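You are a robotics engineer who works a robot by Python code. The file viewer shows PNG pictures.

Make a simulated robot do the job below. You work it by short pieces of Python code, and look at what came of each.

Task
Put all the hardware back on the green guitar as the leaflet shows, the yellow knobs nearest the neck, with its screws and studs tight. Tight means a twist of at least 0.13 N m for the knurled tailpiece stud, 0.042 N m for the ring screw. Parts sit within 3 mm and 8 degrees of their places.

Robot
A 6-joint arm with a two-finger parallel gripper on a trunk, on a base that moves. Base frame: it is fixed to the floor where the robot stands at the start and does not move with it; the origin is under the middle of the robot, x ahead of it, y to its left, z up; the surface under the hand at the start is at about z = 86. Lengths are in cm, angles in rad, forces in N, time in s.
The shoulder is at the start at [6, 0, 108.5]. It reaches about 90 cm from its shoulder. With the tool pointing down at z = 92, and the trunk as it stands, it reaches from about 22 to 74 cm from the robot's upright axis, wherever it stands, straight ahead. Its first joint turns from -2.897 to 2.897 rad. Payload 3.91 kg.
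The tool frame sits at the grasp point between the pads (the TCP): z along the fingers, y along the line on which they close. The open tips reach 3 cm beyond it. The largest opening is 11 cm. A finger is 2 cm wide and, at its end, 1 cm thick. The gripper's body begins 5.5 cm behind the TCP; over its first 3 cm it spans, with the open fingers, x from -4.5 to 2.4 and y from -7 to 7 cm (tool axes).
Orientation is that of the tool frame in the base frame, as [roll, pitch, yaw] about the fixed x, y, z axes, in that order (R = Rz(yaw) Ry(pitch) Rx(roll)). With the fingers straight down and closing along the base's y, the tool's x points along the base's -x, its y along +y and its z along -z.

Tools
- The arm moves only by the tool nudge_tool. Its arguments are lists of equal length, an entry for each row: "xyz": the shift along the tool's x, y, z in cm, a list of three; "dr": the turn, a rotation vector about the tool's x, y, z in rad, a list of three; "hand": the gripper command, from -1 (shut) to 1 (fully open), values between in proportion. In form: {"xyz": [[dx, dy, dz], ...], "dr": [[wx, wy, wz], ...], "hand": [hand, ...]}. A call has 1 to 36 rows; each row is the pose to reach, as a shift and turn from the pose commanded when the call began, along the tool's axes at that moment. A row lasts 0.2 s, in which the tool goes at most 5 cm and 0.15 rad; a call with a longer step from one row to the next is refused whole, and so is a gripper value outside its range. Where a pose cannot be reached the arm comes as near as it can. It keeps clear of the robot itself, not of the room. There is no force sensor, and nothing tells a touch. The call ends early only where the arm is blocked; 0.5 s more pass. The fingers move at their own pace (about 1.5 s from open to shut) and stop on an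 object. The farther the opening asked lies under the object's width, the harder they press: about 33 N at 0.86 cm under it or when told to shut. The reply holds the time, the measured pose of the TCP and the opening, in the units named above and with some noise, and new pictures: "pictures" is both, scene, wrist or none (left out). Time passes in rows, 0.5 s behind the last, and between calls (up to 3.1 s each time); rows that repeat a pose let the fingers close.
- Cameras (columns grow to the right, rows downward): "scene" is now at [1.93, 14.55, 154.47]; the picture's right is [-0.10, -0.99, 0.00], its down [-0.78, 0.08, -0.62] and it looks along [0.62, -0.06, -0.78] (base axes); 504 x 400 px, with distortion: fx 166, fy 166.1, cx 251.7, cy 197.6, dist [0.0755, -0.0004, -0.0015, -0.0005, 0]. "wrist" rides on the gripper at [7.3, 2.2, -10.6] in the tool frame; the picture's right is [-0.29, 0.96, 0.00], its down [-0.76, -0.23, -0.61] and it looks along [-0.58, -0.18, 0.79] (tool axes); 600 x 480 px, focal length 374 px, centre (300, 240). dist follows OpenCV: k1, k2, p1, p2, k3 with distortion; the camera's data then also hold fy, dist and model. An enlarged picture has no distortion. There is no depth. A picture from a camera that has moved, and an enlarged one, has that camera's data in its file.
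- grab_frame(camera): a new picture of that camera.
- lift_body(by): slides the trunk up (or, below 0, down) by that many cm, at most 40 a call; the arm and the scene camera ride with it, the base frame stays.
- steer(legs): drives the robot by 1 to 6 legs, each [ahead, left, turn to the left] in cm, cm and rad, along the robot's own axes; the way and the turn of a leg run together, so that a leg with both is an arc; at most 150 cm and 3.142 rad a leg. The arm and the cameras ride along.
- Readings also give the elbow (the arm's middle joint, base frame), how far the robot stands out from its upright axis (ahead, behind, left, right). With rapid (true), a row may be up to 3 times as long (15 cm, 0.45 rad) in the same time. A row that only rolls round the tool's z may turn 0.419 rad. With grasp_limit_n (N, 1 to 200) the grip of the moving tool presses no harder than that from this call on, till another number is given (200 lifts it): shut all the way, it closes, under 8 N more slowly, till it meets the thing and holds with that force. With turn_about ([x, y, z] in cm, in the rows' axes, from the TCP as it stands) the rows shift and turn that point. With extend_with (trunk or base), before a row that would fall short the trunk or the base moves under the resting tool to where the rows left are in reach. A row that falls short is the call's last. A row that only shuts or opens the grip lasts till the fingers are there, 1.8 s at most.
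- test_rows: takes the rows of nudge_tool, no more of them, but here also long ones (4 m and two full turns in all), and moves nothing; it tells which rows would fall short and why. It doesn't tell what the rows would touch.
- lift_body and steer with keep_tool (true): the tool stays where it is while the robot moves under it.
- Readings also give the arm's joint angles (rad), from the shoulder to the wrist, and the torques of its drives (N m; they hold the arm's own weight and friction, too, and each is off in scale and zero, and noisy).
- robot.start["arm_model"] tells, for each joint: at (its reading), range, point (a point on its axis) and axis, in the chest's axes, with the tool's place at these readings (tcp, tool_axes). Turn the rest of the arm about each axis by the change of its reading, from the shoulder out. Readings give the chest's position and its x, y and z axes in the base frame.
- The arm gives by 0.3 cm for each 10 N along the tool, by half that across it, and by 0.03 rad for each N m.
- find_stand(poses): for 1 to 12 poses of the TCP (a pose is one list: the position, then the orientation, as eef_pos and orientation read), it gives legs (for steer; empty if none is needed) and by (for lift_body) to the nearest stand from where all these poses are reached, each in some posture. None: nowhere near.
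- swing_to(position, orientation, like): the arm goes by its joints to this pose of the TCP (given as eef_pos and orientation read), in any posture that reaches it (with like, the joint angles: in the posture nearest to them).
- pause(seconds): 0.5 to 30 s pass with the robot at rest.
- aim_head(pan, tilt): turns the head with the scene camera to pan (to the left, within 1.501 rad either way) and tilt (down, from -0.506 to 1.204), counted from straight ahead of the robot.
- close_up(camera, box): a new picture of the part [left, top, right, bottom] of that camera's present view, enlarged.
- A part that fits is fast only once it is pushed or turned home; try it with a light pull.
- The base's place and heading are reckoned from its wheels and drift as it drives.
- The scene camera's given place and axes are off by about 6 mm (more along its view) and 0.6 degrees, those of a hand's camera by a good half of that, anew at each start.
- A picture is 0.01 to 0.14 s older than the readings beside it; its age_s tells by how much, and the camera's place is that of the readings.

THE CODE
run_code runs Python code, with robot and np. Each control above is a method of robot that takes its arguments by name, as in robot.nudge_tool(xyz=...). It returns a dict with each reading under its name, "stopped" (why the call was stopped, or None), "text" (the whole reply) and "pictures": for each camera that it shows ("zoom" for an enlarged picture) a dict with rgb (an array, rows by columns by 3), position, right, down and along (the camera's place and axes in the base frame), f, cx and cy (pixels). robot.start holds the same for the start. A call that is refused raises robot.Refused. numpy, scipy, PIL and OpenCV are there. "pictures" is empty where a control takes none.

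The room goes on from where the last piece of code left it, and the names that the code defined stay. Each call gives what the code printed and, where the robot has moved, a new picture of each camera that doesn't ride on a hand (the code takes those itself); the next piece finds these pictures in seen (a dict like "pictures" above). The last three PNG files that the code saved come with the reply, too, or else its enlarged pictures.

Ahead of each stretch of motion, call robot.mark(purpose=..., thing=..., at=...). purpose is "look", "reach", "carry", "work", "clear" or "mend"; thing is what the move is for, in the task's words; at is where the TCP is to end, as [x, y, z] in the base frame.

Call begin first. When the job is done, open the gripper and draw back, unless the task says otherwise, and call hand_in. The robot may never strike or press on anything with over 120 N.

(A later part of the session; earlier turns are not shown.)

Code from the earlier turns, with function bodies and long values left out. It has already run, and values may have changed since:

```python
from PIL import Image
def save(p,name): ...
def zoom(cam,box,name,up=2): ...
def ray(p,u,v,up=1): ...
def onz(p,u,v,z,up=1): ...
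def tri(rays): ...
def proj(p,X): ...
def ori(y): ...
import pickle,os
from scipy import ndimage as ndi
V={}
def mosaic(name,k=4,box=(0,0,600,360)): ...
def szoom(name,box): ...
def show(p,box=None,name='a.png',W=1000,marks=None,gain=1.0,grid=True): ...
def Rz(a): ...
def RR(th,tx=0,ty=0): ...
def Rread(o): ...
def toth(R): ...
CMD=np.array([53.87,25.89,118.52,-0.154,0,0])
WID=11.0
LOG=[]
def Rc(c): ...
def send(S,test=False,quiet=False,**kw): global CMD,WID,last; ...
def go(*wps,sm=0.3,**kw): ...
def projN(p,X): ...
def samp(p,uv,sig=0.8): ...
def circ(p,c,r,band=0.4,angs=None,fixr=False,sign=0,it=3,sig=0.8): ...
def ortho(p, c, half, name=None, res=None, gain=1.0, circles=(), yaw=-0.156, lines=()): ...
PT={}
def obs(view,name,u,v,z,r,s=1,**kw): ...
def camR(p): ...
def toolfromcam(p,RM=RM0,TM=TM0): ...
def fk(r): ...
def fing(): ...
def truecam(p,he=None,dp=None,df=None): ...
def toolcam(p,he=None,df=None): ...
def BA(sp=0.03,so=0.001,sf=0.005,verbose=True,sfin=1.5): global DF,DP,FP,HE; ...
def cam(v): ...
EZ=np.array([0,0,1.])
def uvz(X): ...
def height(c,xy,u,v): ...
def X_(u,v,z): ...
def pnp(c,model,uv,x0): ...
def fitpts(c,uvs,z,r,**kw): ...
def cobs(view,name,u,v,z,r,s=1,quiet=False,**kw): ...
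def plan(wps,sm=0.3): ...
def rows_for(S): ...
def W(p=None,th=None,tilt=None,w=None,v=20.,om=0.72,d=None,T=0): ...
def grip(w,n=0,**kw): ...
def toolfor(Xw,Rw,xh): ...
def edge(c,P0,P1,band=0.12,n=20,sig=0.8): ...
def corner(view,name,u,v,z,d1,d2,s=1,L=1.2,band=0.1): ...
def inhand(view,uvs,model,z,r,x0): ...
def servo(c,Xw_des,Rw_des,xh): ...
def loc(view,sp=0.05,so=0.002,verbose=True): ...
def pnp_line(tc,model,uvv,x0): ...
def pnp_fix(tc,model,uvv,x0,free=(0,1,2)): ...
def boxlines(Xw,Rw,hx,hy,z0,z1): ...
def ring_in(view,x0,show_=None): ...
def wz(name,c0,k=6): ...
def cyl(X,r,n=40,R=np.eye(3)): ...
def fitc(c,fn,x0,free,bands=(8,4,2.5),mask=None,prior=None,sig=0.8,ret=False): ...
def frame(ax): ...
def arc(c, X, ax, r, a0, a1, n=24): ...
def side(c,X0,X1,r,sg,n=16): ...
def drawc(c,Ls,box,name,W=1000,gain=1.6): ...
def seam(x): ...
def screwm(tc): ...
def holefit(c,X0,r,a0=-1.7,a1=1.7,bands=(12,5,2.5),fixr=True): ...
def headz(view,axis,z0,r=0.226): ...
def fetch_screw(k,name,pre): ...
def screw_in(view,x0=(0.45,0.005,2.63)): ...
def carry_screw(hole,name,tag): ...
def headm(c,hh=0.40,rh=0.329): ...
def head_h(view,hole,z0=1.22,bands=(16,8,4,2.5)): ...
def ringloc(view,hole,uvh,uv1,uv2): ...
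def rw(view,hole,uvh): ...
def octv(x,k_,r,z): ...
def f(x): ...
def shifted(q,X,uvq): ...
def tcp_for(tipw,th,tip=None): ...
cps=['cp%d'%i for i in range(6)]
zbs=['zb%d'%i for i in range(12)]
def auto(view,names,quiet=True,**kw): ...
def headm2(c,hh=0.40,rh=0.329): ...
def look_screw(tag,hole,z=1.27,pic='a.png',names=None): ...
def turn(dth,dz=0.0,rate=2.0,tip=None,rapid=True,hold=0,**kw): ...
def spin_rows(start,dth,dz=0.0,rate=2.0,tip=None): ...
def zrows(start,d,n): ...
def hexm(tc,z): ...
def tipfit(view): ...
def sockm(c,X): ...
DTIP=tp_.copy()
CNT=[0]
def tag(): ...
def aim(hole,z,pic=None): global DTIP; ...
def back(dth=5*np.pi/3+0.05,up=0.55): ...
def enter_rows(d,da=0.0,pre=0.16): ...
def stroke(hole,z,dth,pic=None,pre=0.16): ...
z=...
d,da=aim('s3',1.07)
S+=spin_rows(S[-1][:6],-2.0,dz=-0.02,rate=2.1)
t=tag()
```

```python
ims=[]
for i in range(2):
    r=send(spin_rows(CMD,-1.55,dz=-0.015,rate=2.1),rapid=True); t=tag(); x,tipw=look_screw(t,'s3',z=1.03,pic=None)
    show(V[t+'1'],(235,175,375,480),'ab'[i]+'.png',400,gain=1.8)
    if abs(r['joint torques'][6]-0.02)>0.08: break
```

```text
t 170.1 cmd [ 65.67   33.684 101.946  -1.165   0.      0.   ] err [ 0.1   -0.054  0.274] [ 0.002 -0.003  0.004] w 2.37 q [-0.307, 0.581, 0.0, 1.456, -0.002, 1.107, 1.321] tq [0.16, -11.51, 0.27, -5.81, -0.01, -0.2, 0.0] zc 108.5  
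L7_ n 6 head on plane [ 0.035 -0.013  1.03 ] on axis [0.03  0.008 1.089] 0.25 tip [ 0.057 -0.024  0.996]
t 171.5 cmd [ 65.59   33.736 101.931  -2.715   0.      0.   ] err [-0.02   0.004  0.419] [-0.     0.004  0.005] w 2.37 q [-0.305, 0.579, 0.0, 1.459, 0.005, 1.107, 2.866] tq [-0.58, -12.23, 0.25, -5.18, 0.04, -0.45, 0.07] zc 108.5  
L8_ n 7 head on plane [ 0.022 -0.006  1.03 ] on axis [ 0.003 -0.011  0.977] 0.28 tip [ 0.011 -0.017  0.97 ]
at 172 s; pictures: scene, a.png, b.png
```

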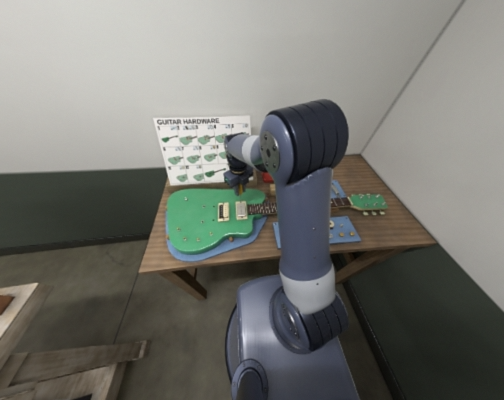

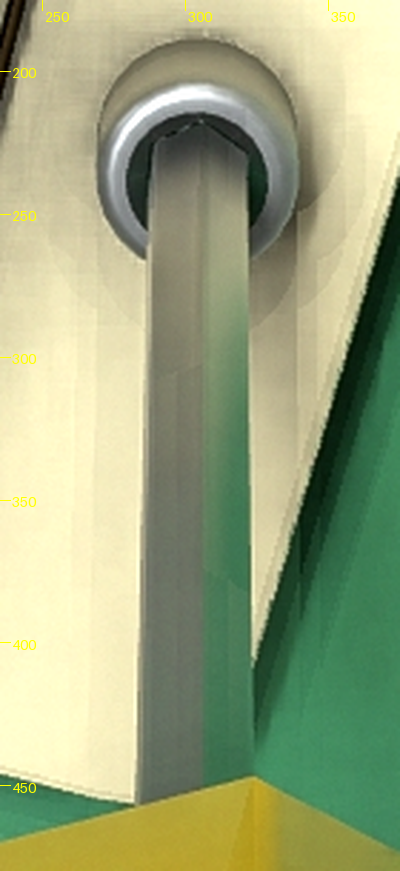

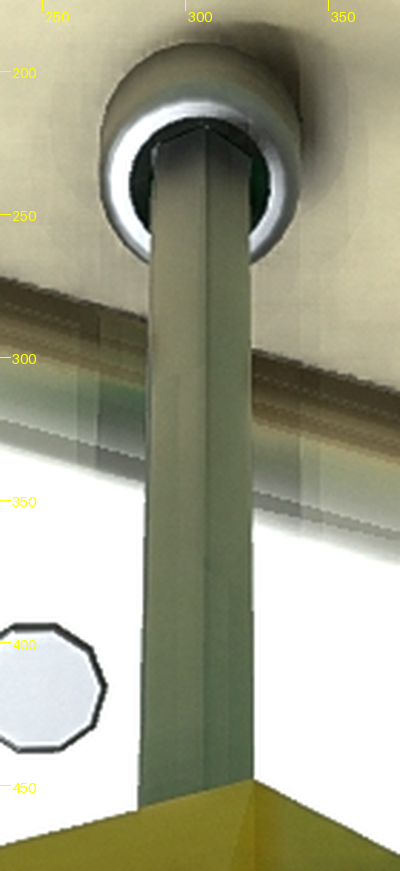

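```python
def tq(n=2):
    out=[]
    for i in range(n): r=robot.pause(seconds=0.5); out.append(r['joint torques'][6])
    return out
print(tq(3))
```

```text
[0.01, 0.06, 0.01]
at 173 s; pictures: scene
```

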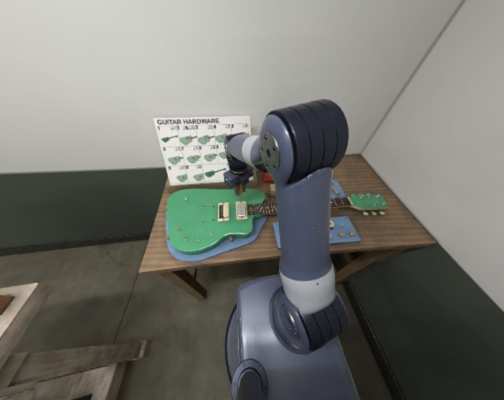

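```python
HAX={'s1':PT['s1'].copy(),'s2':PT['s2'].copy(),'s3':PT['s3']+X_(0.022,0.002,0),'s4':PT['s4'].copy()}
def look_screw(tag,hole,z=1.27,pic=None,names=None):
    P=mosaic(tag,box=(150,0,450,240)); n=auto(tag,names or (cps+zbs+['h1','h2'])); c=loc(tag,sp=0.08,so=0.003,verbose=False) if n else cam(tag)
    p=wz(tag+'1',(296,125),6); DP[tag+'1']=DP.get(tag); c1=cam(tag+'1'); best=None
    for off in [(0,0),(.07,0),(-.07,0),(0,.07),(0,-.07),(.1,.1),(-.1,.1),(.1,-.1),(-.1,-.1)]:
        x,e=fitc(c1,headm2(c1),HAX[hole]+X_(*off,z),[0,1],bands=(6,3,2.5))
        if best is None or e<best[1]: best=(x,e)
        if e<0.36: break
    x,e=best; Y=height(c1,HAX[hole],*proj(c1,x)); tipw=c1['tool']+c1['toolR']@DTIP
    print(tag,'n',n,'head',uvz(x-HAX[hole]),'on axis',uvz(Y-HAX[hole]),round(e,2),'tip',uvz(tipw-HAX[hole]))
    if pic: drawc(c1,headm2(c1)(x),(200,140,410,330),pic,630)
    return x,tipw
back(up=0.65)
d,da=aim('s3',1.02,pic='c.png')
```

```text
L9_ n 1 head [-0.004 -0.004  1.02 ] on axis [-0.004 -0.004  1.021] 0.36 tip [0.068 0.06  1.278]
   aim [-0.097 -0.06  -0.258] angle -0.066 0.28 DTIP [0.091 0.007 9.71 ] 0.41
at 176 s; pictures: scene, c.png
```

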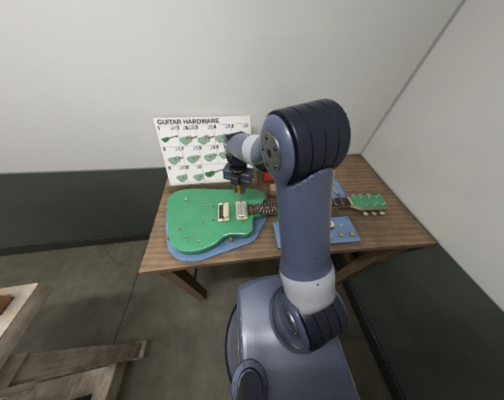

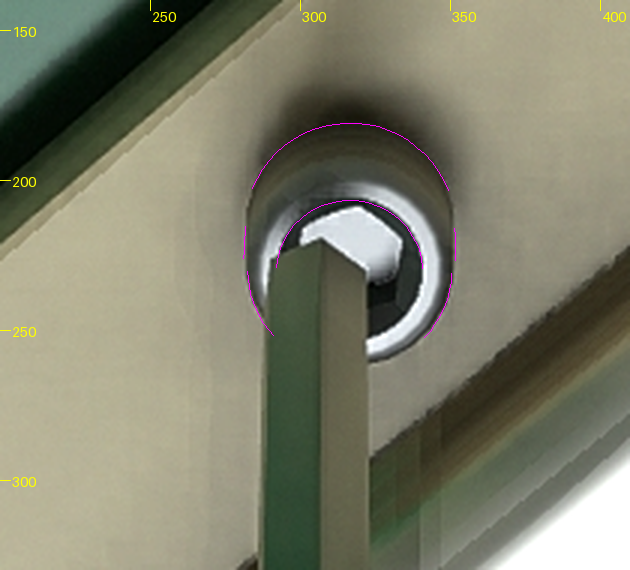

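```python
S=enter_rows(d,da,0.2); S+=spin_rows(S[-1][:6],-1.0,dz=-0.01,rate=1.7)
r=send(S,rapid=True); ims=[]
def strip(t,name): show(V[t+'1'],(255,175,375,480),name,300,gain=1.8); ims.append(Image.open(name).copy())
for i in range(5):
    t=tag(); x,tipw=look_screw(t,'s3',z=1.0); strip(t,'t.png')
    if abs(r['joint torques'][6]-0.02)>0.07 or i==4: break
    r=send(spin_rows(CMD,-1.0,dz=-0.008,rate=1.7),rapid=True)
def sheet(ims,name):
    im=Image.new('RGB',(sum(a.width for a in ims),max(a.height for a in ims))); x0=0
    for a in ims: im.paste(a,(x0,0)); x0+=a.width
    im.save(name)
os.remove('t.png'); sheet(ims,'a.png')
```

```text
t 178.2 cmd [ 65.589  33.789 102.053   1.505   0.      0.   ] err [-0.019 -0.079  0.227] [ 0.005  0.001 -0.001] w 2.37 q [-0.309, 0.576, 0.0, 1.468, 0.002, 1.094, -1.354] tq [-0.68, -12.75, 0.33, -5.21, -0.05, 0.07, 0.03] zc 108.5  
L10_ n 10 head [0.012 0.012 1.   ] on axis [ 0.009 -0.002  1.038] 0.28 tip [0.014 0.001 0.945]
t 179.3 cmd [ 65.659  33.736 102.045   0.505   0.      0.   ] err [ 0.031 -0.046  0.045] [ 0.004  0.001 -0.001] w 2.37 q [-0.309, 0.579, 0.0, 1.463, 0.002, 1.096, -0.354] tq [0.2, -13.32, 0.26, -6.71, -0.06, -0.05, -0.02] zc 108.5  
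L11_ n 7 head [0.004 0.005 1.   ] on axis [-0.001  0.003  1.015] 0.19 tip [ 0.007 -0.003  0.811]
t 180.4 cmd [ 65.652  33.648 102.037  -0.495   0.      0.   ] err [-0.062 -0.098  0.023] [-0.     0.003 -0.003] w 2.37 q [-0.307, 0.578, 0.0, 1.466, 0.002, 1.093, 0.648] tq [-0.15, -13.57, 0.27, -5.69, 0.11, 0.13, 0.03] zc 108.5  
L12_ n 7 head [0.002 0.004 1.   ] on axis [0.002 0.003 0.999] 0.24 tip [-0.005 -0.01   0.8  ]
t 181.6 cmd [ 65.575  33.606 102.029  -1.495   0.      0.   ] err [-0.035 -0.066  0.031] [ 0.002 -0.     0.002] w 2.37 q [-0.307, 0.578, 0.0, 1.466, -0.002, 1.096, 1.648] tq [0.04, -13.61, 0.25, -5.45, 0.15, 0.1, 0.06] zc 108.5  
L13_ n 6 head [ 0.016 -0.015  1.   ] on axis [ 0.017 -0.001  1.039] 0.24 tip [-0.009  0.002  0.867]
t 183.0 cmd [ 65.498  33.649 102.021  -2.495   0.      0.   ] err [-0.058  0.071  0.029] [-0.001 -0.002 -0.004] w 2.37 q [-0.309, 0.574, 0.0, 1.471, -0.003, 1.091, 2.655] tq [-0.46, -12.84, 0.32, -5.85, -0.24, 0.42, 0.09] zc 108.49  
L14_ n 3 head [-0.    -0.004  1.   ] on axis [ 0.002 -0.003  1.006] 0.26 tip [-0.02  -0.011  0.798]
at 183 s; pictures: scene, a.png
```

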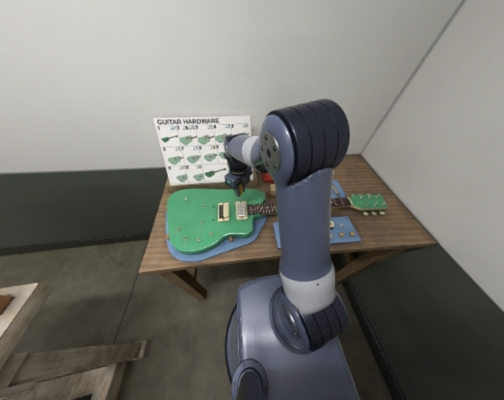

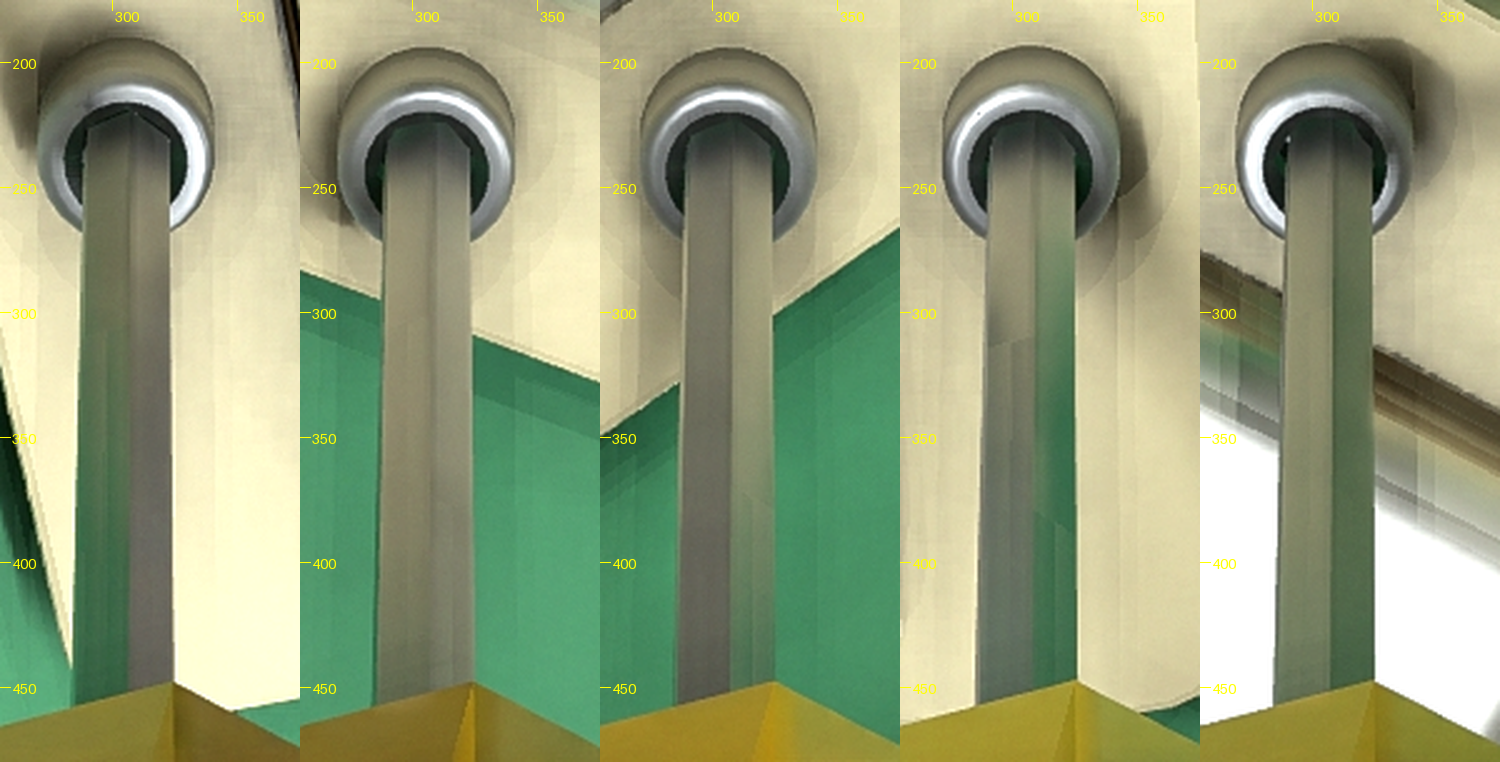

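```python
print(tq(4))
z0=[l[2]['joint torques'][6] for l in LOG[:-12]]; print(np.mean(z0),np.std(z0),len(z0))
show(V[t+'1'],(265,195,345,275),'a.png',700,gain=3)
```

```text
[0.0, 0.03, 0.03, 0.02]
0.02014084507042254 0.028605769030408314 71
at 185 s; pictures: scene, a.png
```

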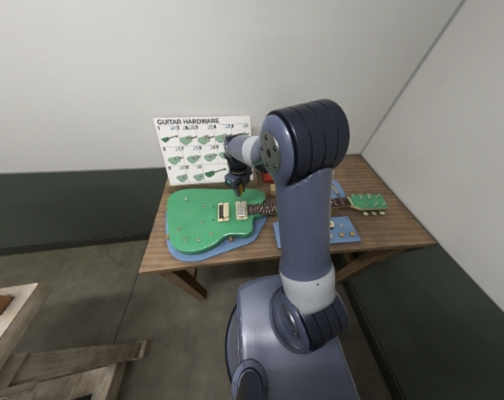

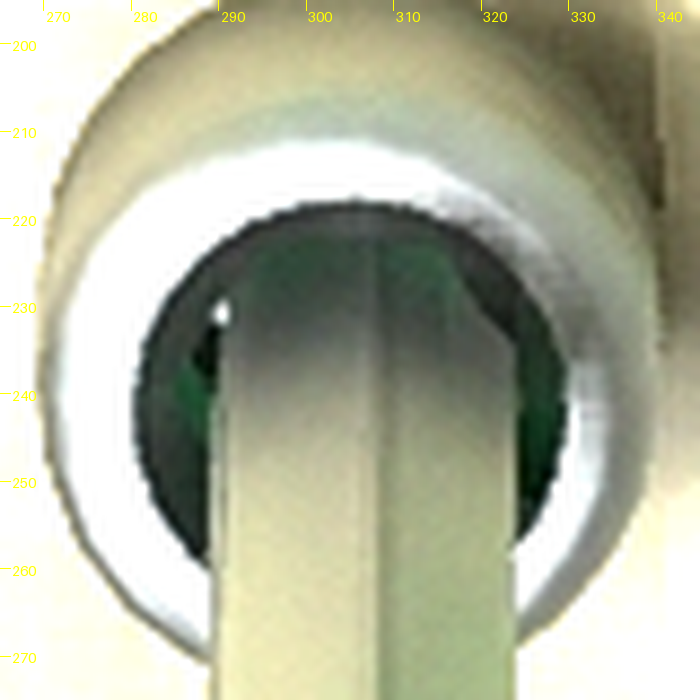

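```python
ims=[]
for v in('L4_1','L10_1','L11_1','L12_1','L13_1','L14_1'):
    p=dict(V[v]); p['rgb']=(np.asarray(p['rgb'])/255.)**0.55*255; show(p,(275,208,337,262),'t.png',500,gain=1.5); ims.append(Image.open('t.png').copy())
os.remove('t.png'); im=Image.new('RGB',(1500,2*ims[0].height))
for i,a in enumerate(ims): im.paste(a,(500*(i%3),a.height*(i//3)))
im.save('a.png')
```

```text
at 185 s; pictures: a.png
```

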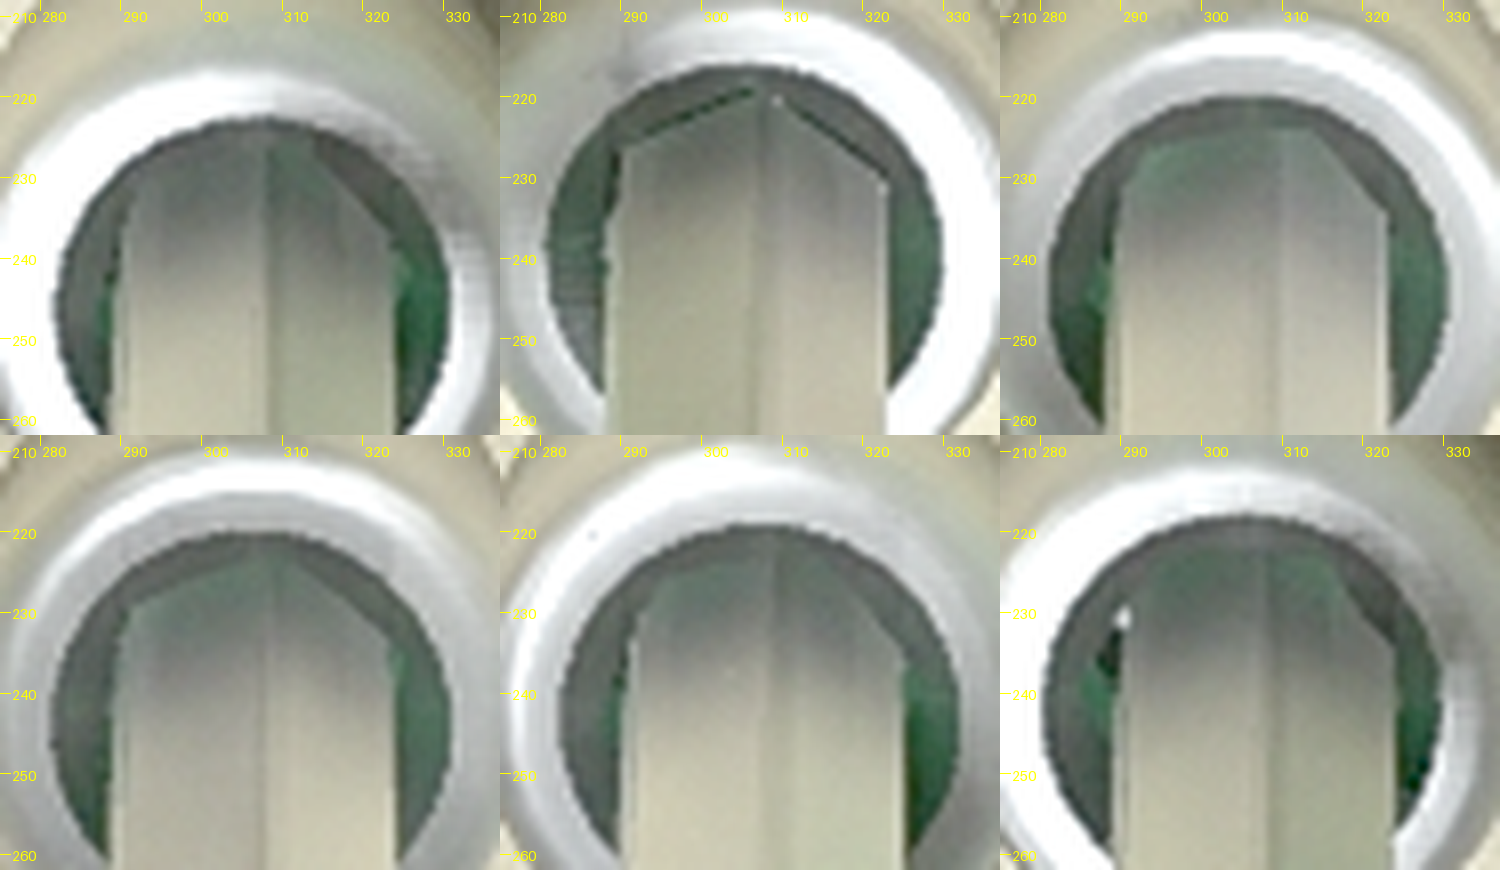

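```python
def sock_angle(c1,x):
    best=[]
    tcp=c1['tool']+c1['toolR']@DTIP; ub=proj(c1,tcp)
    for a in np.arange(0,60,1.5):
        A_=np.radians(a); vs=np.array([x+[0.183*np.cos(A_+k_*np.pi/3),0.183*np.sin(A_+k_*np.pi/3),-0.045] for k_ in range(7)])
        P_=np.concatenate([vs[k_]+np.linspace(0.1,0.9,9)[:,None]*(vs[k_+1]-vs[k_]) for k_ in range(6)]); n_=np.repeat([[np.cos(A_+(k_+.5)*np.pi/3),np.sin(A_+(k_+.5)*np.pi/3),0] for k_ in range(6)],9,0)
        U=projN(c1,P_); ok=~((np.abs(U[:,0]-ub[0])<21)&(U[:,1]>ub[1]-22+0.45*np.abs(U[:,0]-ub[0])))
        d_=c1['position']-x; ok&=(n_@d_)/np.linalg.norm(d_[:2])>-0.2
        if ok.sum()<5: best.append(0); continue
        I=samp(c1,np.stack([projN(c1,P_[ok]-0.012*n_[ok]),projN(c1,P_[ok]+0.012*n_[ok])]),0.6).sum(-1)
        best.append(np.mean(np.sqrt(I[0])-np.sqrt(I[1])))
    best=np.array(best); j=best.argmax(); return np.radians(j*1.5),best[j]-np.median(best)
def aim(hole,z,pic=None):
    global DTIP
    t=tag(); x,_=look_screw(t,hole,z=z); c1=cam(t+'1'); tp_,al_,e=tipfit(t+'1')
    if e<0.6 and np.linalg.norm(tp_-DTIP)<0.08: DTIP=tp_.copy()
    bit=toth(c1['toolR'])[0]+np.pi-0.36; a,sc=sock_angle(c1,x); da=(a-bit+np.pi/6)%(np.pi/3)-np.pi/6
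    d=x-(c1['tool']+c1['toolR']@DTIP); print('   aim',uvz(d),'socket',round(np.degrees(a),1),'angle',round(da,3),round(sc,2),'DTIP',DTIP,round(e,2))
    if pic: drawc(c1,[np.array([x+[0.183*np.cos(a+k_*np.pi/3),0.183*np.sin(a+k_*np.pi/3),-0.045] for k_ in range(7)])],(245,165,365,285),pic,600)
    return d,da
for v,h,z in(('v1','s3',1.27),('z1','s3',1.24),('L1_1','s3',1.19),('L3_1','s3',1.13),('L9_1','s3',1.02)):
    c1=cam(v); x,e=fitc(c1,headm2(c1),HAX[h]+z*EZ,[0,1],bands=(6,3,2.5)); a,sc=sock_angle(c1,x); bit=toth(c1['toolR'])[0]+np.pi-0.36; print(v,np.degrees(a),(a-bit+np.pi/6)%(np.pi/3)-np.pi/6,sc)
S=zrows(CMD,[0,0,0.6],1); S+=spin_rows(S[-1][:6],np.pi,rate=2.1); send(S,rapid=True,grasp_limit_n=30)
d,da=aim('s3',1.0,pic='a.png')
```

```text
v1 52.50000000000001 0.0001276850658399331 0.32603159479123844
z1 39.0 -0.4744220253334849 0.33902771942811416
L1_1 10.5 0.026183674787757405 1.560568869175878
L3_1 46.5 -0.3561745386097851 0.4972438932597827
L9_1 33.0 0.4614998380208505 0.411717967168856
t 187.6 cmd [ 65.653  33.748 102.621   0.646   0.      0.   ] err [-0.073  0.002  0.059] [-0.004 -0.002  0.001] w 2.34 q [-0.309, 0.571, 0.0, 1.457, -0.002, 1.114, -0.487] tq [-1.12, -14.38, 0.28, -7.27, -0.05, 0.11, 0.04] zc 108.49  
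L15_ n 9 head [0.007 0.005 1.   ] on axis [-0.     0.001  1.024] 0.33 tip [-0.041 -0.06   1.385]
   aim [ 0.068  0.069 -0.385] socket 3.0 angle -0.232 0.08 DTIP [0.108 0.019 9.71 ] 0.32
at 188 s; pictures: scene, a.png
```

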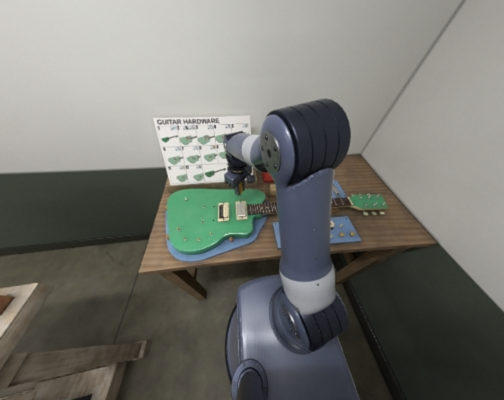

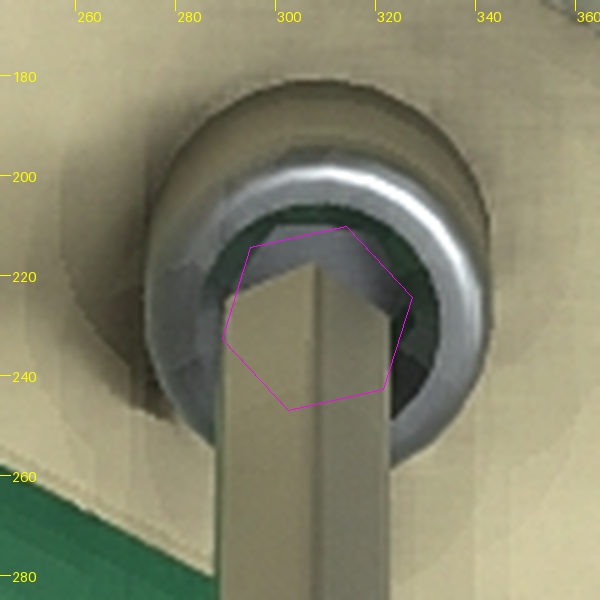

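```python
def crop(v,box=(275,205,341,265),W=375,g=0.55):
    p=dict(V[v]); p['rgb']=(np.asarray(p['rgb'])/255.)**g*255; show(p,box,'t.png',W,gain=1.4); im=Image.open('t.png').copy(); os.remove('t.png'); return im
def grid(ims,name,n=4):
    im=Image.new('RGB',(n*ims[0].width,ims[0].height*((len(ims)+n-1)//n)))
    for i,a in enumerate(ims): im.paste(a,(a.width*(i%n),a.height*(i//n)))
    im.save(name)
S=enter_rows(d,-0.44,0.42); r=send(S,rapid=True)
wz('e0',(296,125),6); ims=[crop('e0')]
for i in range(5):
    r=send(spin_rows(CMD,-0.28,rate=0.72)); wz('e%d'%(i+1),(296,125),6); ims.append(crop('e%d'%(i+1)))
    if r['joint torques'][6]>0.13 or r['joint torques'][6]<-0.09: break
grid(ims,'a.png',3)
```

```text
t 188.3 cmd [ 65.742  33.759 101.756   0.206   0.      0.   ] err [ 0.008 -0.119  0.414] [-0.003 -0.004  0.005] w 2.34 q [-0.309, 0.585, 0.0, 1.454, -0.002, 1.108, -0.045] tq [-1.22, -9.99, 0.16, -4.02, 0.07, -0.35, 0.03] zc 108.52  
t 189.1 cmd [ 65.739  33.729 101.756  -0.074   0.      0.   ] err [-0.019 -0.139  0.414] [0.001 0.002 0.003] w 2.34 q [-0.307, 0.583, 0.0, 1.456, 0.002, 1.103, 0.225] tq [-0.27, -9.53, 0.46, -4.82, -0.23, -0.53, 0.05] zc 108.47  
t 189.8 cmd [ 65.728  33.7   101.756  -0.354   0.      0.   ] err [ 0.092 -0.14   0.254] [0.001 0.001 0.001] w 2.34 q [-0.307, 0.585, 0.0, 1.457, 0.002, 1.101, 0.506] tq [0.01, -12.09, 0.35, -6.17, -0.08, -0.42, 0.05] zc 108.46  
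t 190.6 cmd [ 65.709  33.676 101.756  -0.634   0.      0.   ] err [ 0.131 -0.156  0.254] [-0.003  0.002  0.004] w 2.34 q [-0.305, 0.585, 0.0, 1.456, 0.003, 1.105, 0.785] tq [-0.81, -12.09, 0.17, -5.17, -0.29, -0.49, 0.03] zc 108.65  
t 191.4 cmd [ 65.684  33.659 101.756  -0.914   0.      0.   ] err [ 0.026 -0.019  0.304] [-0.001  0.     0.003] w 2.34 q [-0.305, 0.585, 0.0, 1.457, 0.003, 1.105, 1.065] tq [-0.08, -11.7, 0.39, -5.62, -0.04, -0.34, 0.08] zc 108.64  
t 192.2 cmd [ 65.655  33.648 101.756  -1.194   0.      0.   ] err [ 0.095 -0.078  0.264] [0.002 0.002 0.001] w 2.34 q [-0.305, 0.581, 0.0, 1.461, 0.002, 1.1, 1.342] tq [0.24, -11.37, 0.28, -5.97, -0.04, -0.28, 0.05] zc 108.65
at 192 s; pictures: scene, a.png
```

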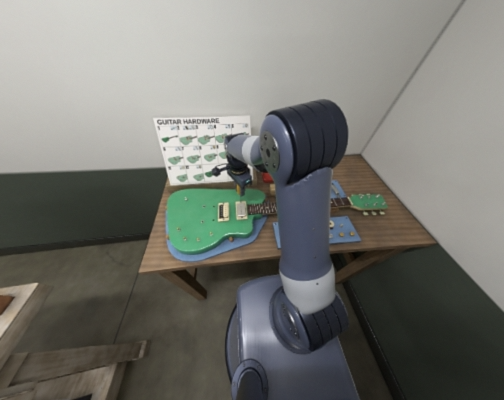

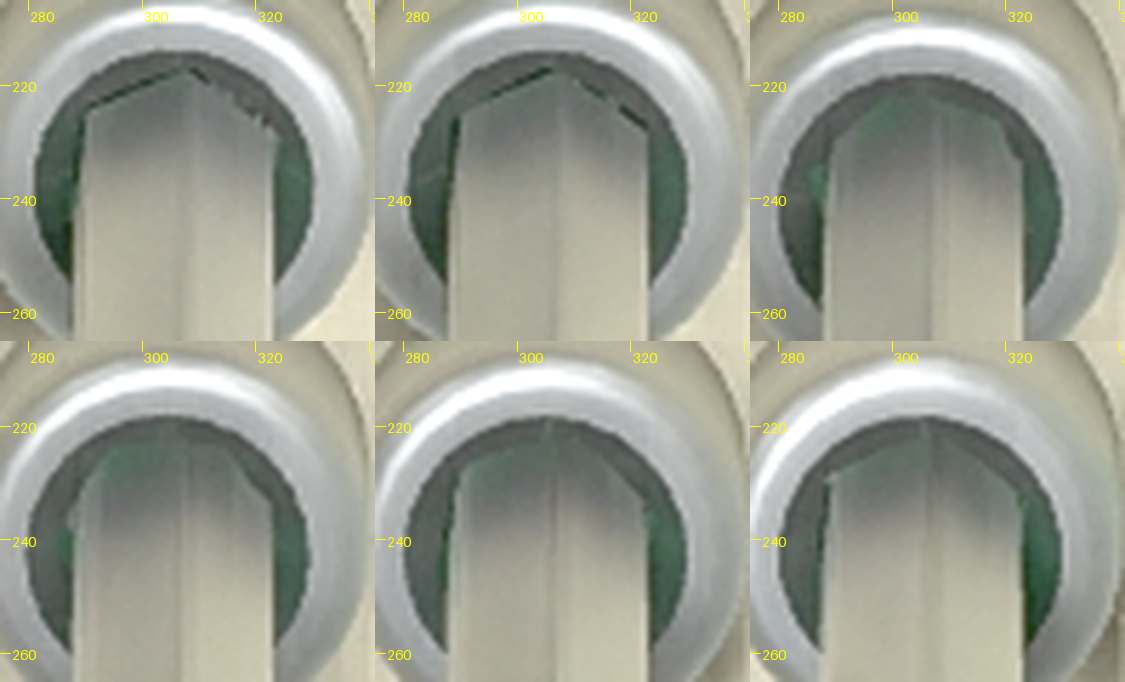

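```python
ims=[]
S=zrows(CMD,[0,0,-0.38],2); S+=spin_rows(S[-1][:6],-0.2,rate=0.72)
r=send(S,grasp_limit_n=200); wz('e0',(296,125),6); ims=[crop('e0')]
for i in range(3):
    if r['joint torques'][6]>0.14: break
    r=send(spin_rows(CMD,-0.2,rate=0.72)); wz('e%d'%(i+1),(296,125),6); ims.append(crop('e%d'%(i+1)))
grid(ims,'a.png',2)
```

```text
t 193.3 cmd [ 65.634  33.646 101.376  -1.394   0.      0.   ] err [ 0.086 -0.096  0.634] [ 0.002  0.004 -0.002] w 2.34 q [-0.304, 0.581, 0.0, 1.463, 0.003, 1.096, 1.541] tq [0.29, -8.07, 0.17, -3.29, 0.03, -0.51, 0.07] zc 108.57  
t 194.1 cmd [ 65.612  33.648 101.376  -1.594   0.      0.   ] err [0.038 0.002 0.774] [-0.003 -0.003 -0.005] w 2.34 q [-0.309, 0.579, 0.0, 1.466, -0.003, 1.094, 1.752] tq [0.23, -7.69, 0.29, -2.99, -0.06, -0.29, 0.04] zc 108.57  
t 194.9 cmd [ 65.591  33.654 101.376  -1.794   0.      0.   ] err [ 0.029 -0.014  0.774] [ 0.001 -0.    -0.005] w 2.34 q [-0.307, 0.579, 0.0, 1.468, -0.002, 1.091, 1.946] tq [-0.51, -8.3, 0.34, -2.47, -0.03, -0.34, 0.01] zc 108.57  
t 195.6 cmd [ 65.572  33.665 101.376  -1.994   0.      0.   ] err [ 0.028 -0.115  0.624] [-0.     0.001 -0.007] w 2.34 q [-0.307, 0.578, 0.0, 1.47, 0.0, 1.089, 2.149] tq [-0.95, -8.34, 0.33, -2.41, -0.06, -0.31, 0.08] zc 108.57
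at 196 s; pictures: scene, a.png
```

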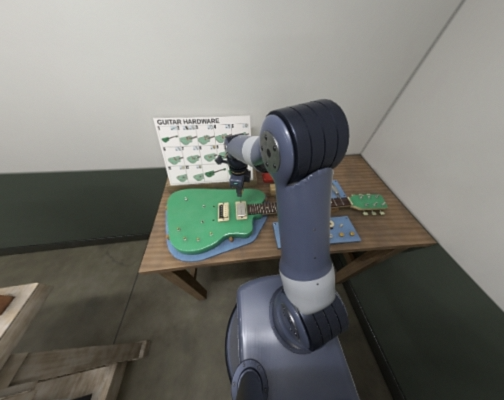

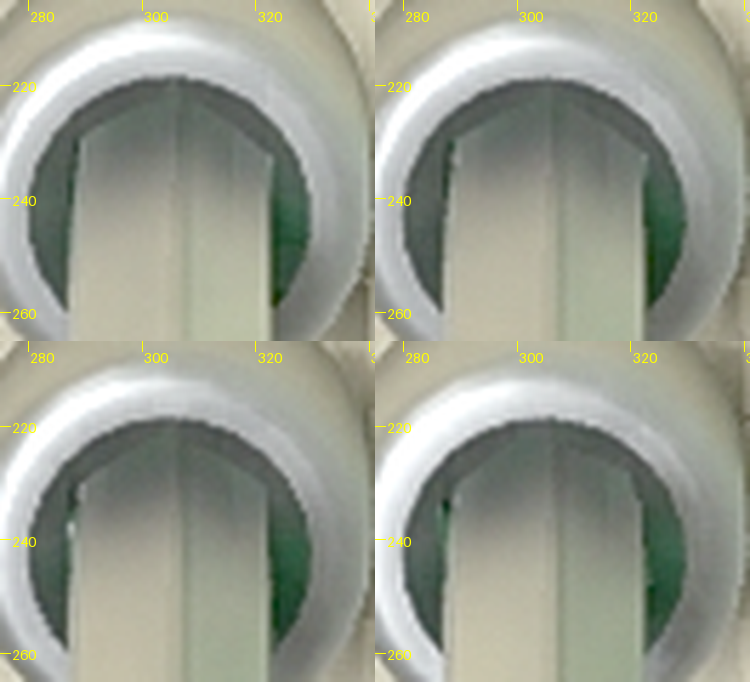

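```python
a=tq(8); print(a,np.mean(a)-0.02)
wz('e4',(296,125),6); grid([crop('e3'),crop('e4')],'a.png',2)
```

```text
[0.04, 0.01, 0.05, 0.02, 0.01, 0.01, 0.04, 0.0] 0.0024999999999999988
at 200 s; pictures: scene, a.png
```

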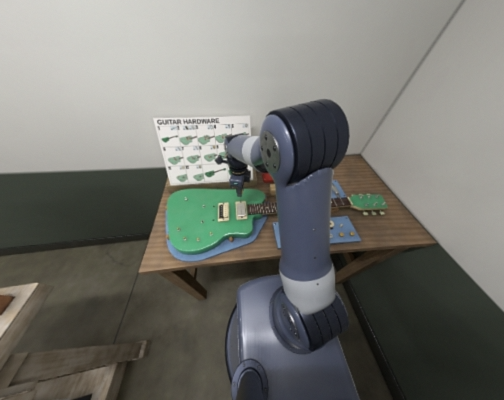

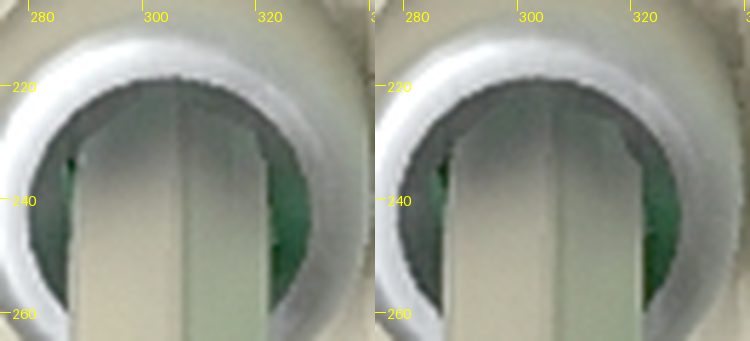

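```python
def handle(v):
    p=V[v]; I=np.asarray(p['rgb']).astype(float); Y=ndi.gaussian_filter(np.clip(I[...,0]-I[...,2],0,None)/(I.sum(-1)+30),0.7)
    def top(us):
        out=[]
        for u in us:
            g=np.gradient(Y[425:479,u]); j=g.argmax(); w=np.clip(g[max(j-2,0):j+3],0,None); out.append(425.5+(np.arange(max(j-2,0),max(j-2,0)+len(w))@w)/w.sum())
        return np.polyfit(np.array(us)+.5,out,1)
    a=top(list(range(250,316,2))); b=top(list(range(330,362,2))); u=(b[1]-a[1])/(a[0]-b[0])
    G=np.linalg.norm(np.gradient(ndi.gaussian_filter(I[400:430].mean(0),(0.7,0)),axis=0),axis=1)
    def pk(a_,b_): j=a_+G[a_:b_].argmax(); w=G[j-1:j+2]; return (np.arange(j-1,j+2)+.5)@w/w.sum()
    return np.array([u,np.polyval(a,u),np.degrees(np.arctan(a[0])),np.degrees(np.arctan(b[0])),(pk(278,292)+pk(317,332))/2])
for v in ['v1','w1','x1','y1','z1','L4_1','L6_1','L8_1','L9_1','L10_1','L11_1','L12_1','L13_1','L14_1','L15_1','e5','e0','e1','e2','e3','e4']: print(v,handle(v))
```

```text
v1 [323.005 448.767 -15.174  27.691 303.137]
w1 [323.311 448.707 -15.114  27.952 304.495]
x1 [322.675 448.391 -15.386  27.358 303.625]
y1 [321.846 448.462 -16.049  27.359 304.018]
z1 [322.327 448.528 -15.546  27.815 304.178]
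L4_1 [322.608 447.913 -15.91   27.373 305.001]
L6_1 [325.251 447.728 -14.884  27.921 307.496]
L8_1 [322.358 447.517 -15.748  27.59  304.012]
L9_1 [322.092 447.57  -15.515  27.67  304.047]
L10_1 [323.141 447.505 -15.491  27.734 304.399]
L11_1 [323.588 447.7   -15.129  27.451 305.932]
L12_1 [324.159 447.368 -15.056  27.901 305.088]
L13_1 [324.011 447.236 -15.047  26.671 305.735]
L14_1 [322.691 447.023 -15.784  27.258 305.007]
L15_1 [323.549 446.957 -15.083  27.739 304.45 ]
e5 [323.567 446.48  -15.12   28.347 304.059]
e0 [322.805 446.844 -15.012  26.546 304.01 ]
e1 [322.938 446.738 -15.278  27.341 303.705]
e2 [322.7   446.755 -15.252  27.111 304.117]
e3 [322.974 446.562 -15.481  27.834 307.407]
e4 [322.293 446.698 -15.669  27.411 307.324]
at 200 s; pictures: none, as the robot has not moved
```

```python
S=zrows(CMD,[0,0,-0.38],2); S+=spin_rows(S[-1][:6],-0.38,rate=2.0)
r=send(S,rapid=True); wz('e0',(296,125),6); ims=[crop('e4'),crop('e0')]; print(handle('e0'))
if r['joint torques'][6]<0.14:
    r=send(spin_rows(CMD,-0.38,rate=2.0),rapid=True); wz('e1',(296,125),6); ims.append(crop('e1')); print(handle('e1'))
grid(ims,'a.png',3)
```

```text
t 201.1 cmd [ 65.543  33.694 100.996  -2.374   0.      0.   ] err [ 0.027 -0.124  1.004] [ 0.005  0.    -0.008] w 2.34 q [-0.307, 0.578, 0.0, 1.47, 0.0, 1.087, 2.522] tq [-0.15, -4.73, 0.38, 0.14, 0.04, -0.49, 0.09] zc 108.58  
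[321.276 446.931 -15.91   26.491 303.521]
t 201.8 cmd [ 65.527  33.732 100.996  -2.754   0.      0.   ] err [-0.067 -0.092  1.004] [-0.    -0.003 -0.008] w 2.34 q [-0.311, 0.578, 0.0, 1.468, -0.003, 1.089, 2.913] tq [-1.39, -4.16, 0.23, -0.84, 0.25, -0.52, 0.1] zc 108.57  
[321.817 447.02  -15.89   27.303 303.637]
at 202 s; pictures: scene, a.png
```

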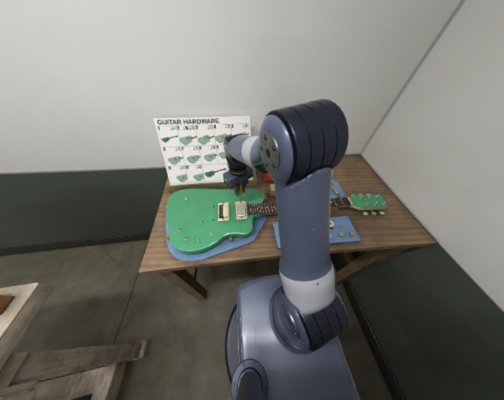

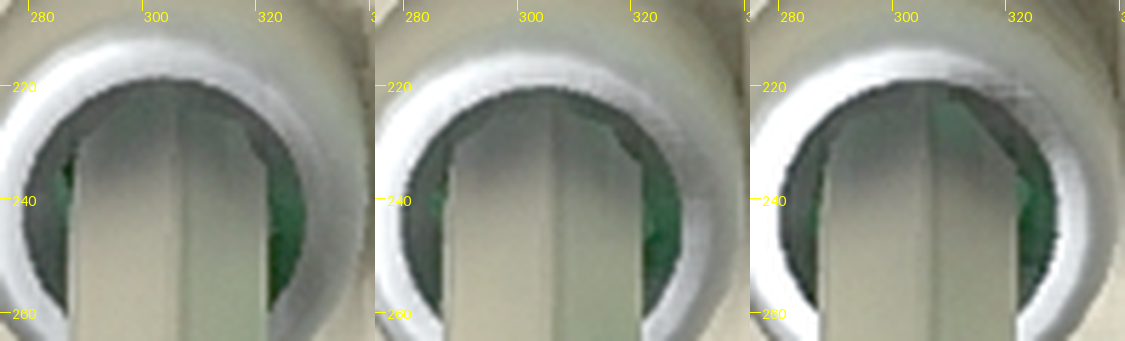

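```python
SH=np.array([20.07,26.45])
def az(hole): return float(np.arctan2(*(PT[hole][:2]-SH)[::-1]))
print(az('s3'))
def to_screw(hole,name,up=1.9,z=1.27):
    robot.mark(purpose='work',thing=name,at=[float(a) for a in PT[hole]+(1.0+DTIP[2])*EZ])
    S=zrows(CMD,[0,0,up],2); a=S[-1]; tip0=a[:3]+Rc(a)@DTIP; th1=az(hole)+2.88
    tip1=HAX[hole]+(z+0.42)*EZ+[0.04,0.09,0]; n=int(np.ceil(abs(th1-a[3])/0.42))+1
    wts=np.ones(n); wts[0]=wts[-1]=0.5; fr=np.cumsum(wts)/wts.sum()
    for f_ in fr:
        g=min(1,f_/0.8); g=g*g*(3-2*g); tp=tip0+(tip1-tip0)*g; tp[2]=tip1[2]+(tip0[2]-tip1[2])*(1-f_)+0.6*np.sin(np.pi*min(1,f_))
        th=a[3]+(th1-a[3])*f_; S.append(np.r_[tp-RR(th)@DTIP,th,0,0,WID])
    return send(S,rapid=True)
to_screw('s4','neck ring near screw')
d,da=aim('s4',1.27,pic='a.png')
```

```text
0.157058297774835
t 205.5 cmd [ 57.051  35.064 102.844   3.106   0.      0.   ] err [-0.061 -0.044  0.066] [-0.002 -0.006  0.001] w 2.27 q [-0.38, 0.379, 0.0, 1.74, -0.005, 1.025, -2.876] tq [-0.22, -10.67, 0.2, -6.97, 0.09, 0.05, 0.05] zc 108.38  
L16_ n 5 head [ 0.032 -0.01   1.27 ] on axis [-0.001 -0.004  1.175] 0.32 tip [-0.058 -0.095  1.616]
   aim [ 0.084  0.072 -0.346] socket 28.5 angle -0.157 0.21 DTIP [0.115 0.006 9.71 ] 0.38
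at 206 s; pictures: scene, a.png
```

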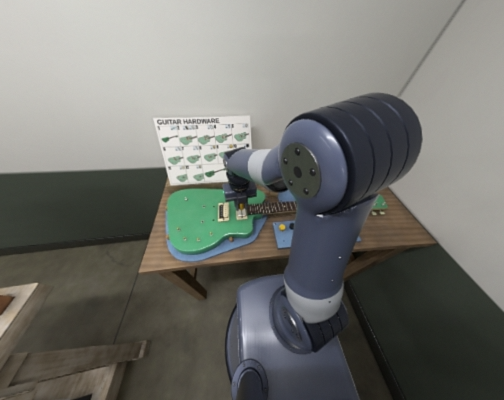

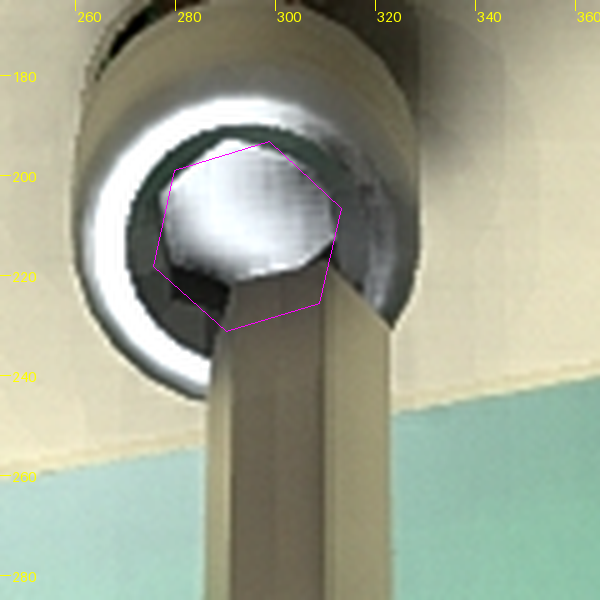

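```python
print(handle('L16_1'),handle('L15_1'))
show(V['L16_'],(420,440,780,900),'t.png',500,gain=1.5); a=Image.open('t.png').copy(); show(V['L15_'],(420,440,780,900),'t.png',500,gain=1.5); b=Image.open('t.png').copy(); os.remove('t.png'); sheet([b,a],'a.png')
```

```text
[333.465 451.793  -5.614   3.191 303.669] [323.549 446.957 -15.083  27.739 304.45 ]
at 206 s; pictures: a.png
```

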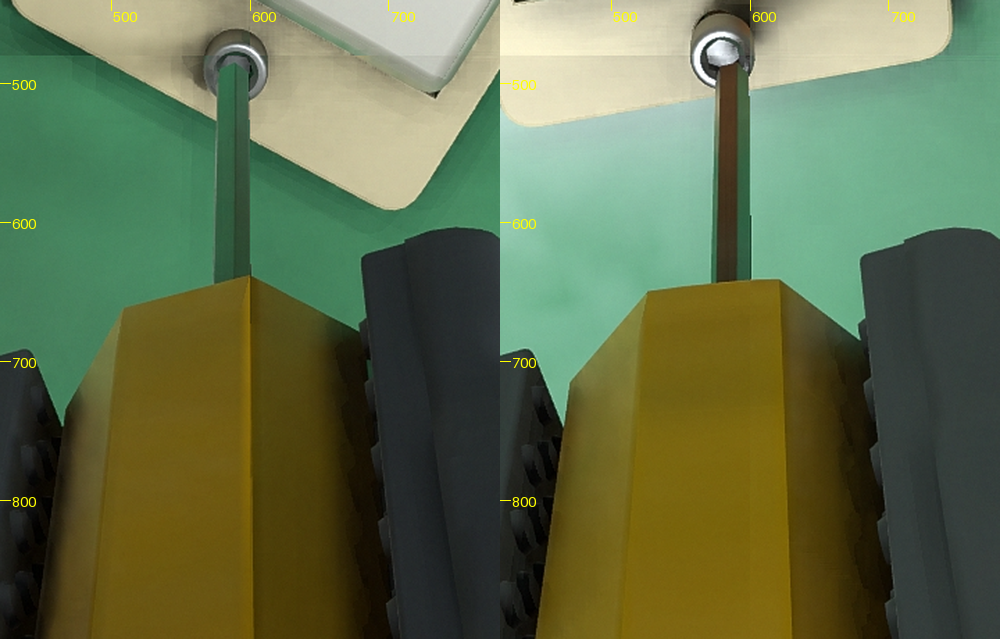

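```python
c=cam('L16_'); print(proj(c,HAX['s3']+EZ)/4+[150,0])
q=szoom('sq',[232,192,250,210]); show(q,None,'a.png',700,gain=1.3)
g=robot.grab_frame(camera='wrist')['pictures']['wrist']; save(g,'b.png')
```

```text
[259.995 -75.55 ]
at 206 s; pictures: a.png, b.png
```

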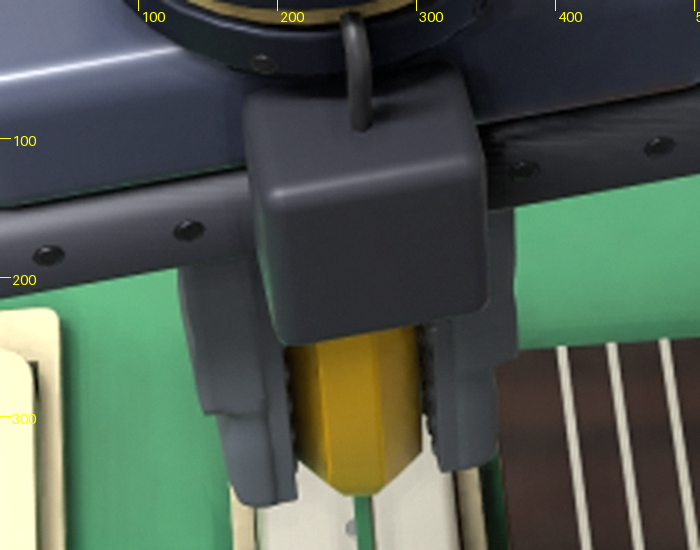

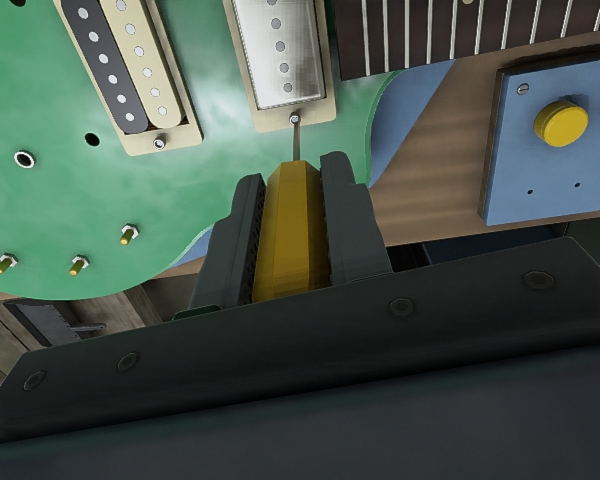

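```python
CAMDIR=np.arctan2(2.2,7.1)
def hexm(tc,z,a0):
    ks=np.arange(-3,4); rel=a0+ks*np.pi/3-CAMDIR; vis=[k_ for k_,r_ in zip(ks,rel) if abs(r_)<np.pi/2+np.pi/6-1e-6]
    def fn(x):
        def vtx(k_,dz):
            a=x[2]+k_*np.pi/3; r=0.1703+0.012*min(dz/0.6,1); return np.array([x[0]+r*np.cos(a)-0.005*dz,x[1]+r*np.sin(a),z-dz])
        seg=lambda A_,B_,a=0.15,b=0.85,n=10: A_+np.linspace(a,b,n)[:,None]*(B_-A_)
        L=[seg(vtx(k_,0),vtx(k_+1,0)) for k_ in vis[:-1] if abs(a0+(k_+.5)*np.pi/3-CAMDIR)<1.15]
        return L+[np.array([vtx(k_,d) for d in np.linspace(0.1,1.5,14)]) for k_ in(vis[0],vis[-1])]
    return fn
BITA=0.36
def tipfit(view):
    tc=toolcam(V[view]); out=[]
    for b in(0,0.2,0.4,-0.2):
        out.append(fitc(tc,hexm(tc,DTIP[2],BITA+b),[DTIP[0],DTIP[1],BITA+b],[0,1,2],bands=(4,3,2)))
    x,e=min(out,key=lambda r:r[1]); return np.array([x[0],x[1],DTIP[2]]),x[2],e
def aim(hole,z,pic=None):
    global DTIP,BITA
    t=tag(); x,_=look_screw(t,hole,z=z); c1=cam(t+'1'); tp_,al_,e=tipfit(t+'1')
    if e<0.6 and np.linalg.norm(tp_-DTIP)<0.08: DTIP=tp_.copy(); BITA=al_
    d=x-(c1['tool']+c1['toolR']@DTIP); print('   aim',uvz(d),'DTIP',tp_,round(al_,2),round(e,2))
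    if pic: drawc(toolcam(V[t+'1']),hexm(None,DTIP[2],BITA)([*DTIP[:2],BITA]),(245,165,365,285),pic,500)
    return d
def stroke(hole,z,pre=0.22,dth=-5.76,pic=None):
    d=aim(hole,z,pic); assert np.linalg.norm(d[:2])<0.3 and -1<d[2]<-0.1
    S=enter_rows(d,0.0,pre); S+=spin_rows(S[-1][:6],dth,dz=dth*0.07/(2*np.pi),rate=2.1)
    r=send(S,rapid=True); t=tag(); x,tipw=look_screw(t,hole,z=z+dth*0.07/(2*np.pi)); return t
def back(dth=5.76,up=0.65):
    S=zrows(CMD,[0,0,up],1); S+=[S[-1]] if up>1 else []; S+=spin_rows(S[-1][:6],dth,rate=2.1); return send(S,rapid=True,quiet=True)
HAX['s4']=PT['s4']+X_(0.025,-0.005,0)
t=stroke('s4',1.27,pic='a.png')
show(V[t],(420,440,780,900),'b.png',500,gain=1.5); crop(t+'1').save('c.png')
```

```text
L17_ n 5 head [ 0.008 -0.006  1.27 ] on axis [-0.001 -0.004  1.245] 0.34 tip [-0.077 -0.077  1.616]
   aim [ 0.082  0.08  -0.346] DTIP [0.117 0.016 9.71 ] 0.41 0.32
t 209.6 cmd [ 57.15   35.069 102.155  -2.654   0.      0.   ] err [-0.1   -0.049  0.165] [-0.005 -0.008 -0.002] w 2.27 q [-0.382, 0.391, 0.0, 1.742, -0.009, 1.009, 2.892] tq [-0.93, -10.07, 0.18, -5.21, 0.53, -0.16, 0.02] zc 108.39  
L18_ n 7 head [ 0.014 -0.005  1.206] on axis [ 0.003 -0.009  1.175] 0.23 tip [0.024 0.009 1.037]
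at 210 s; pictures: scene, a.png, b.png, c.png
```

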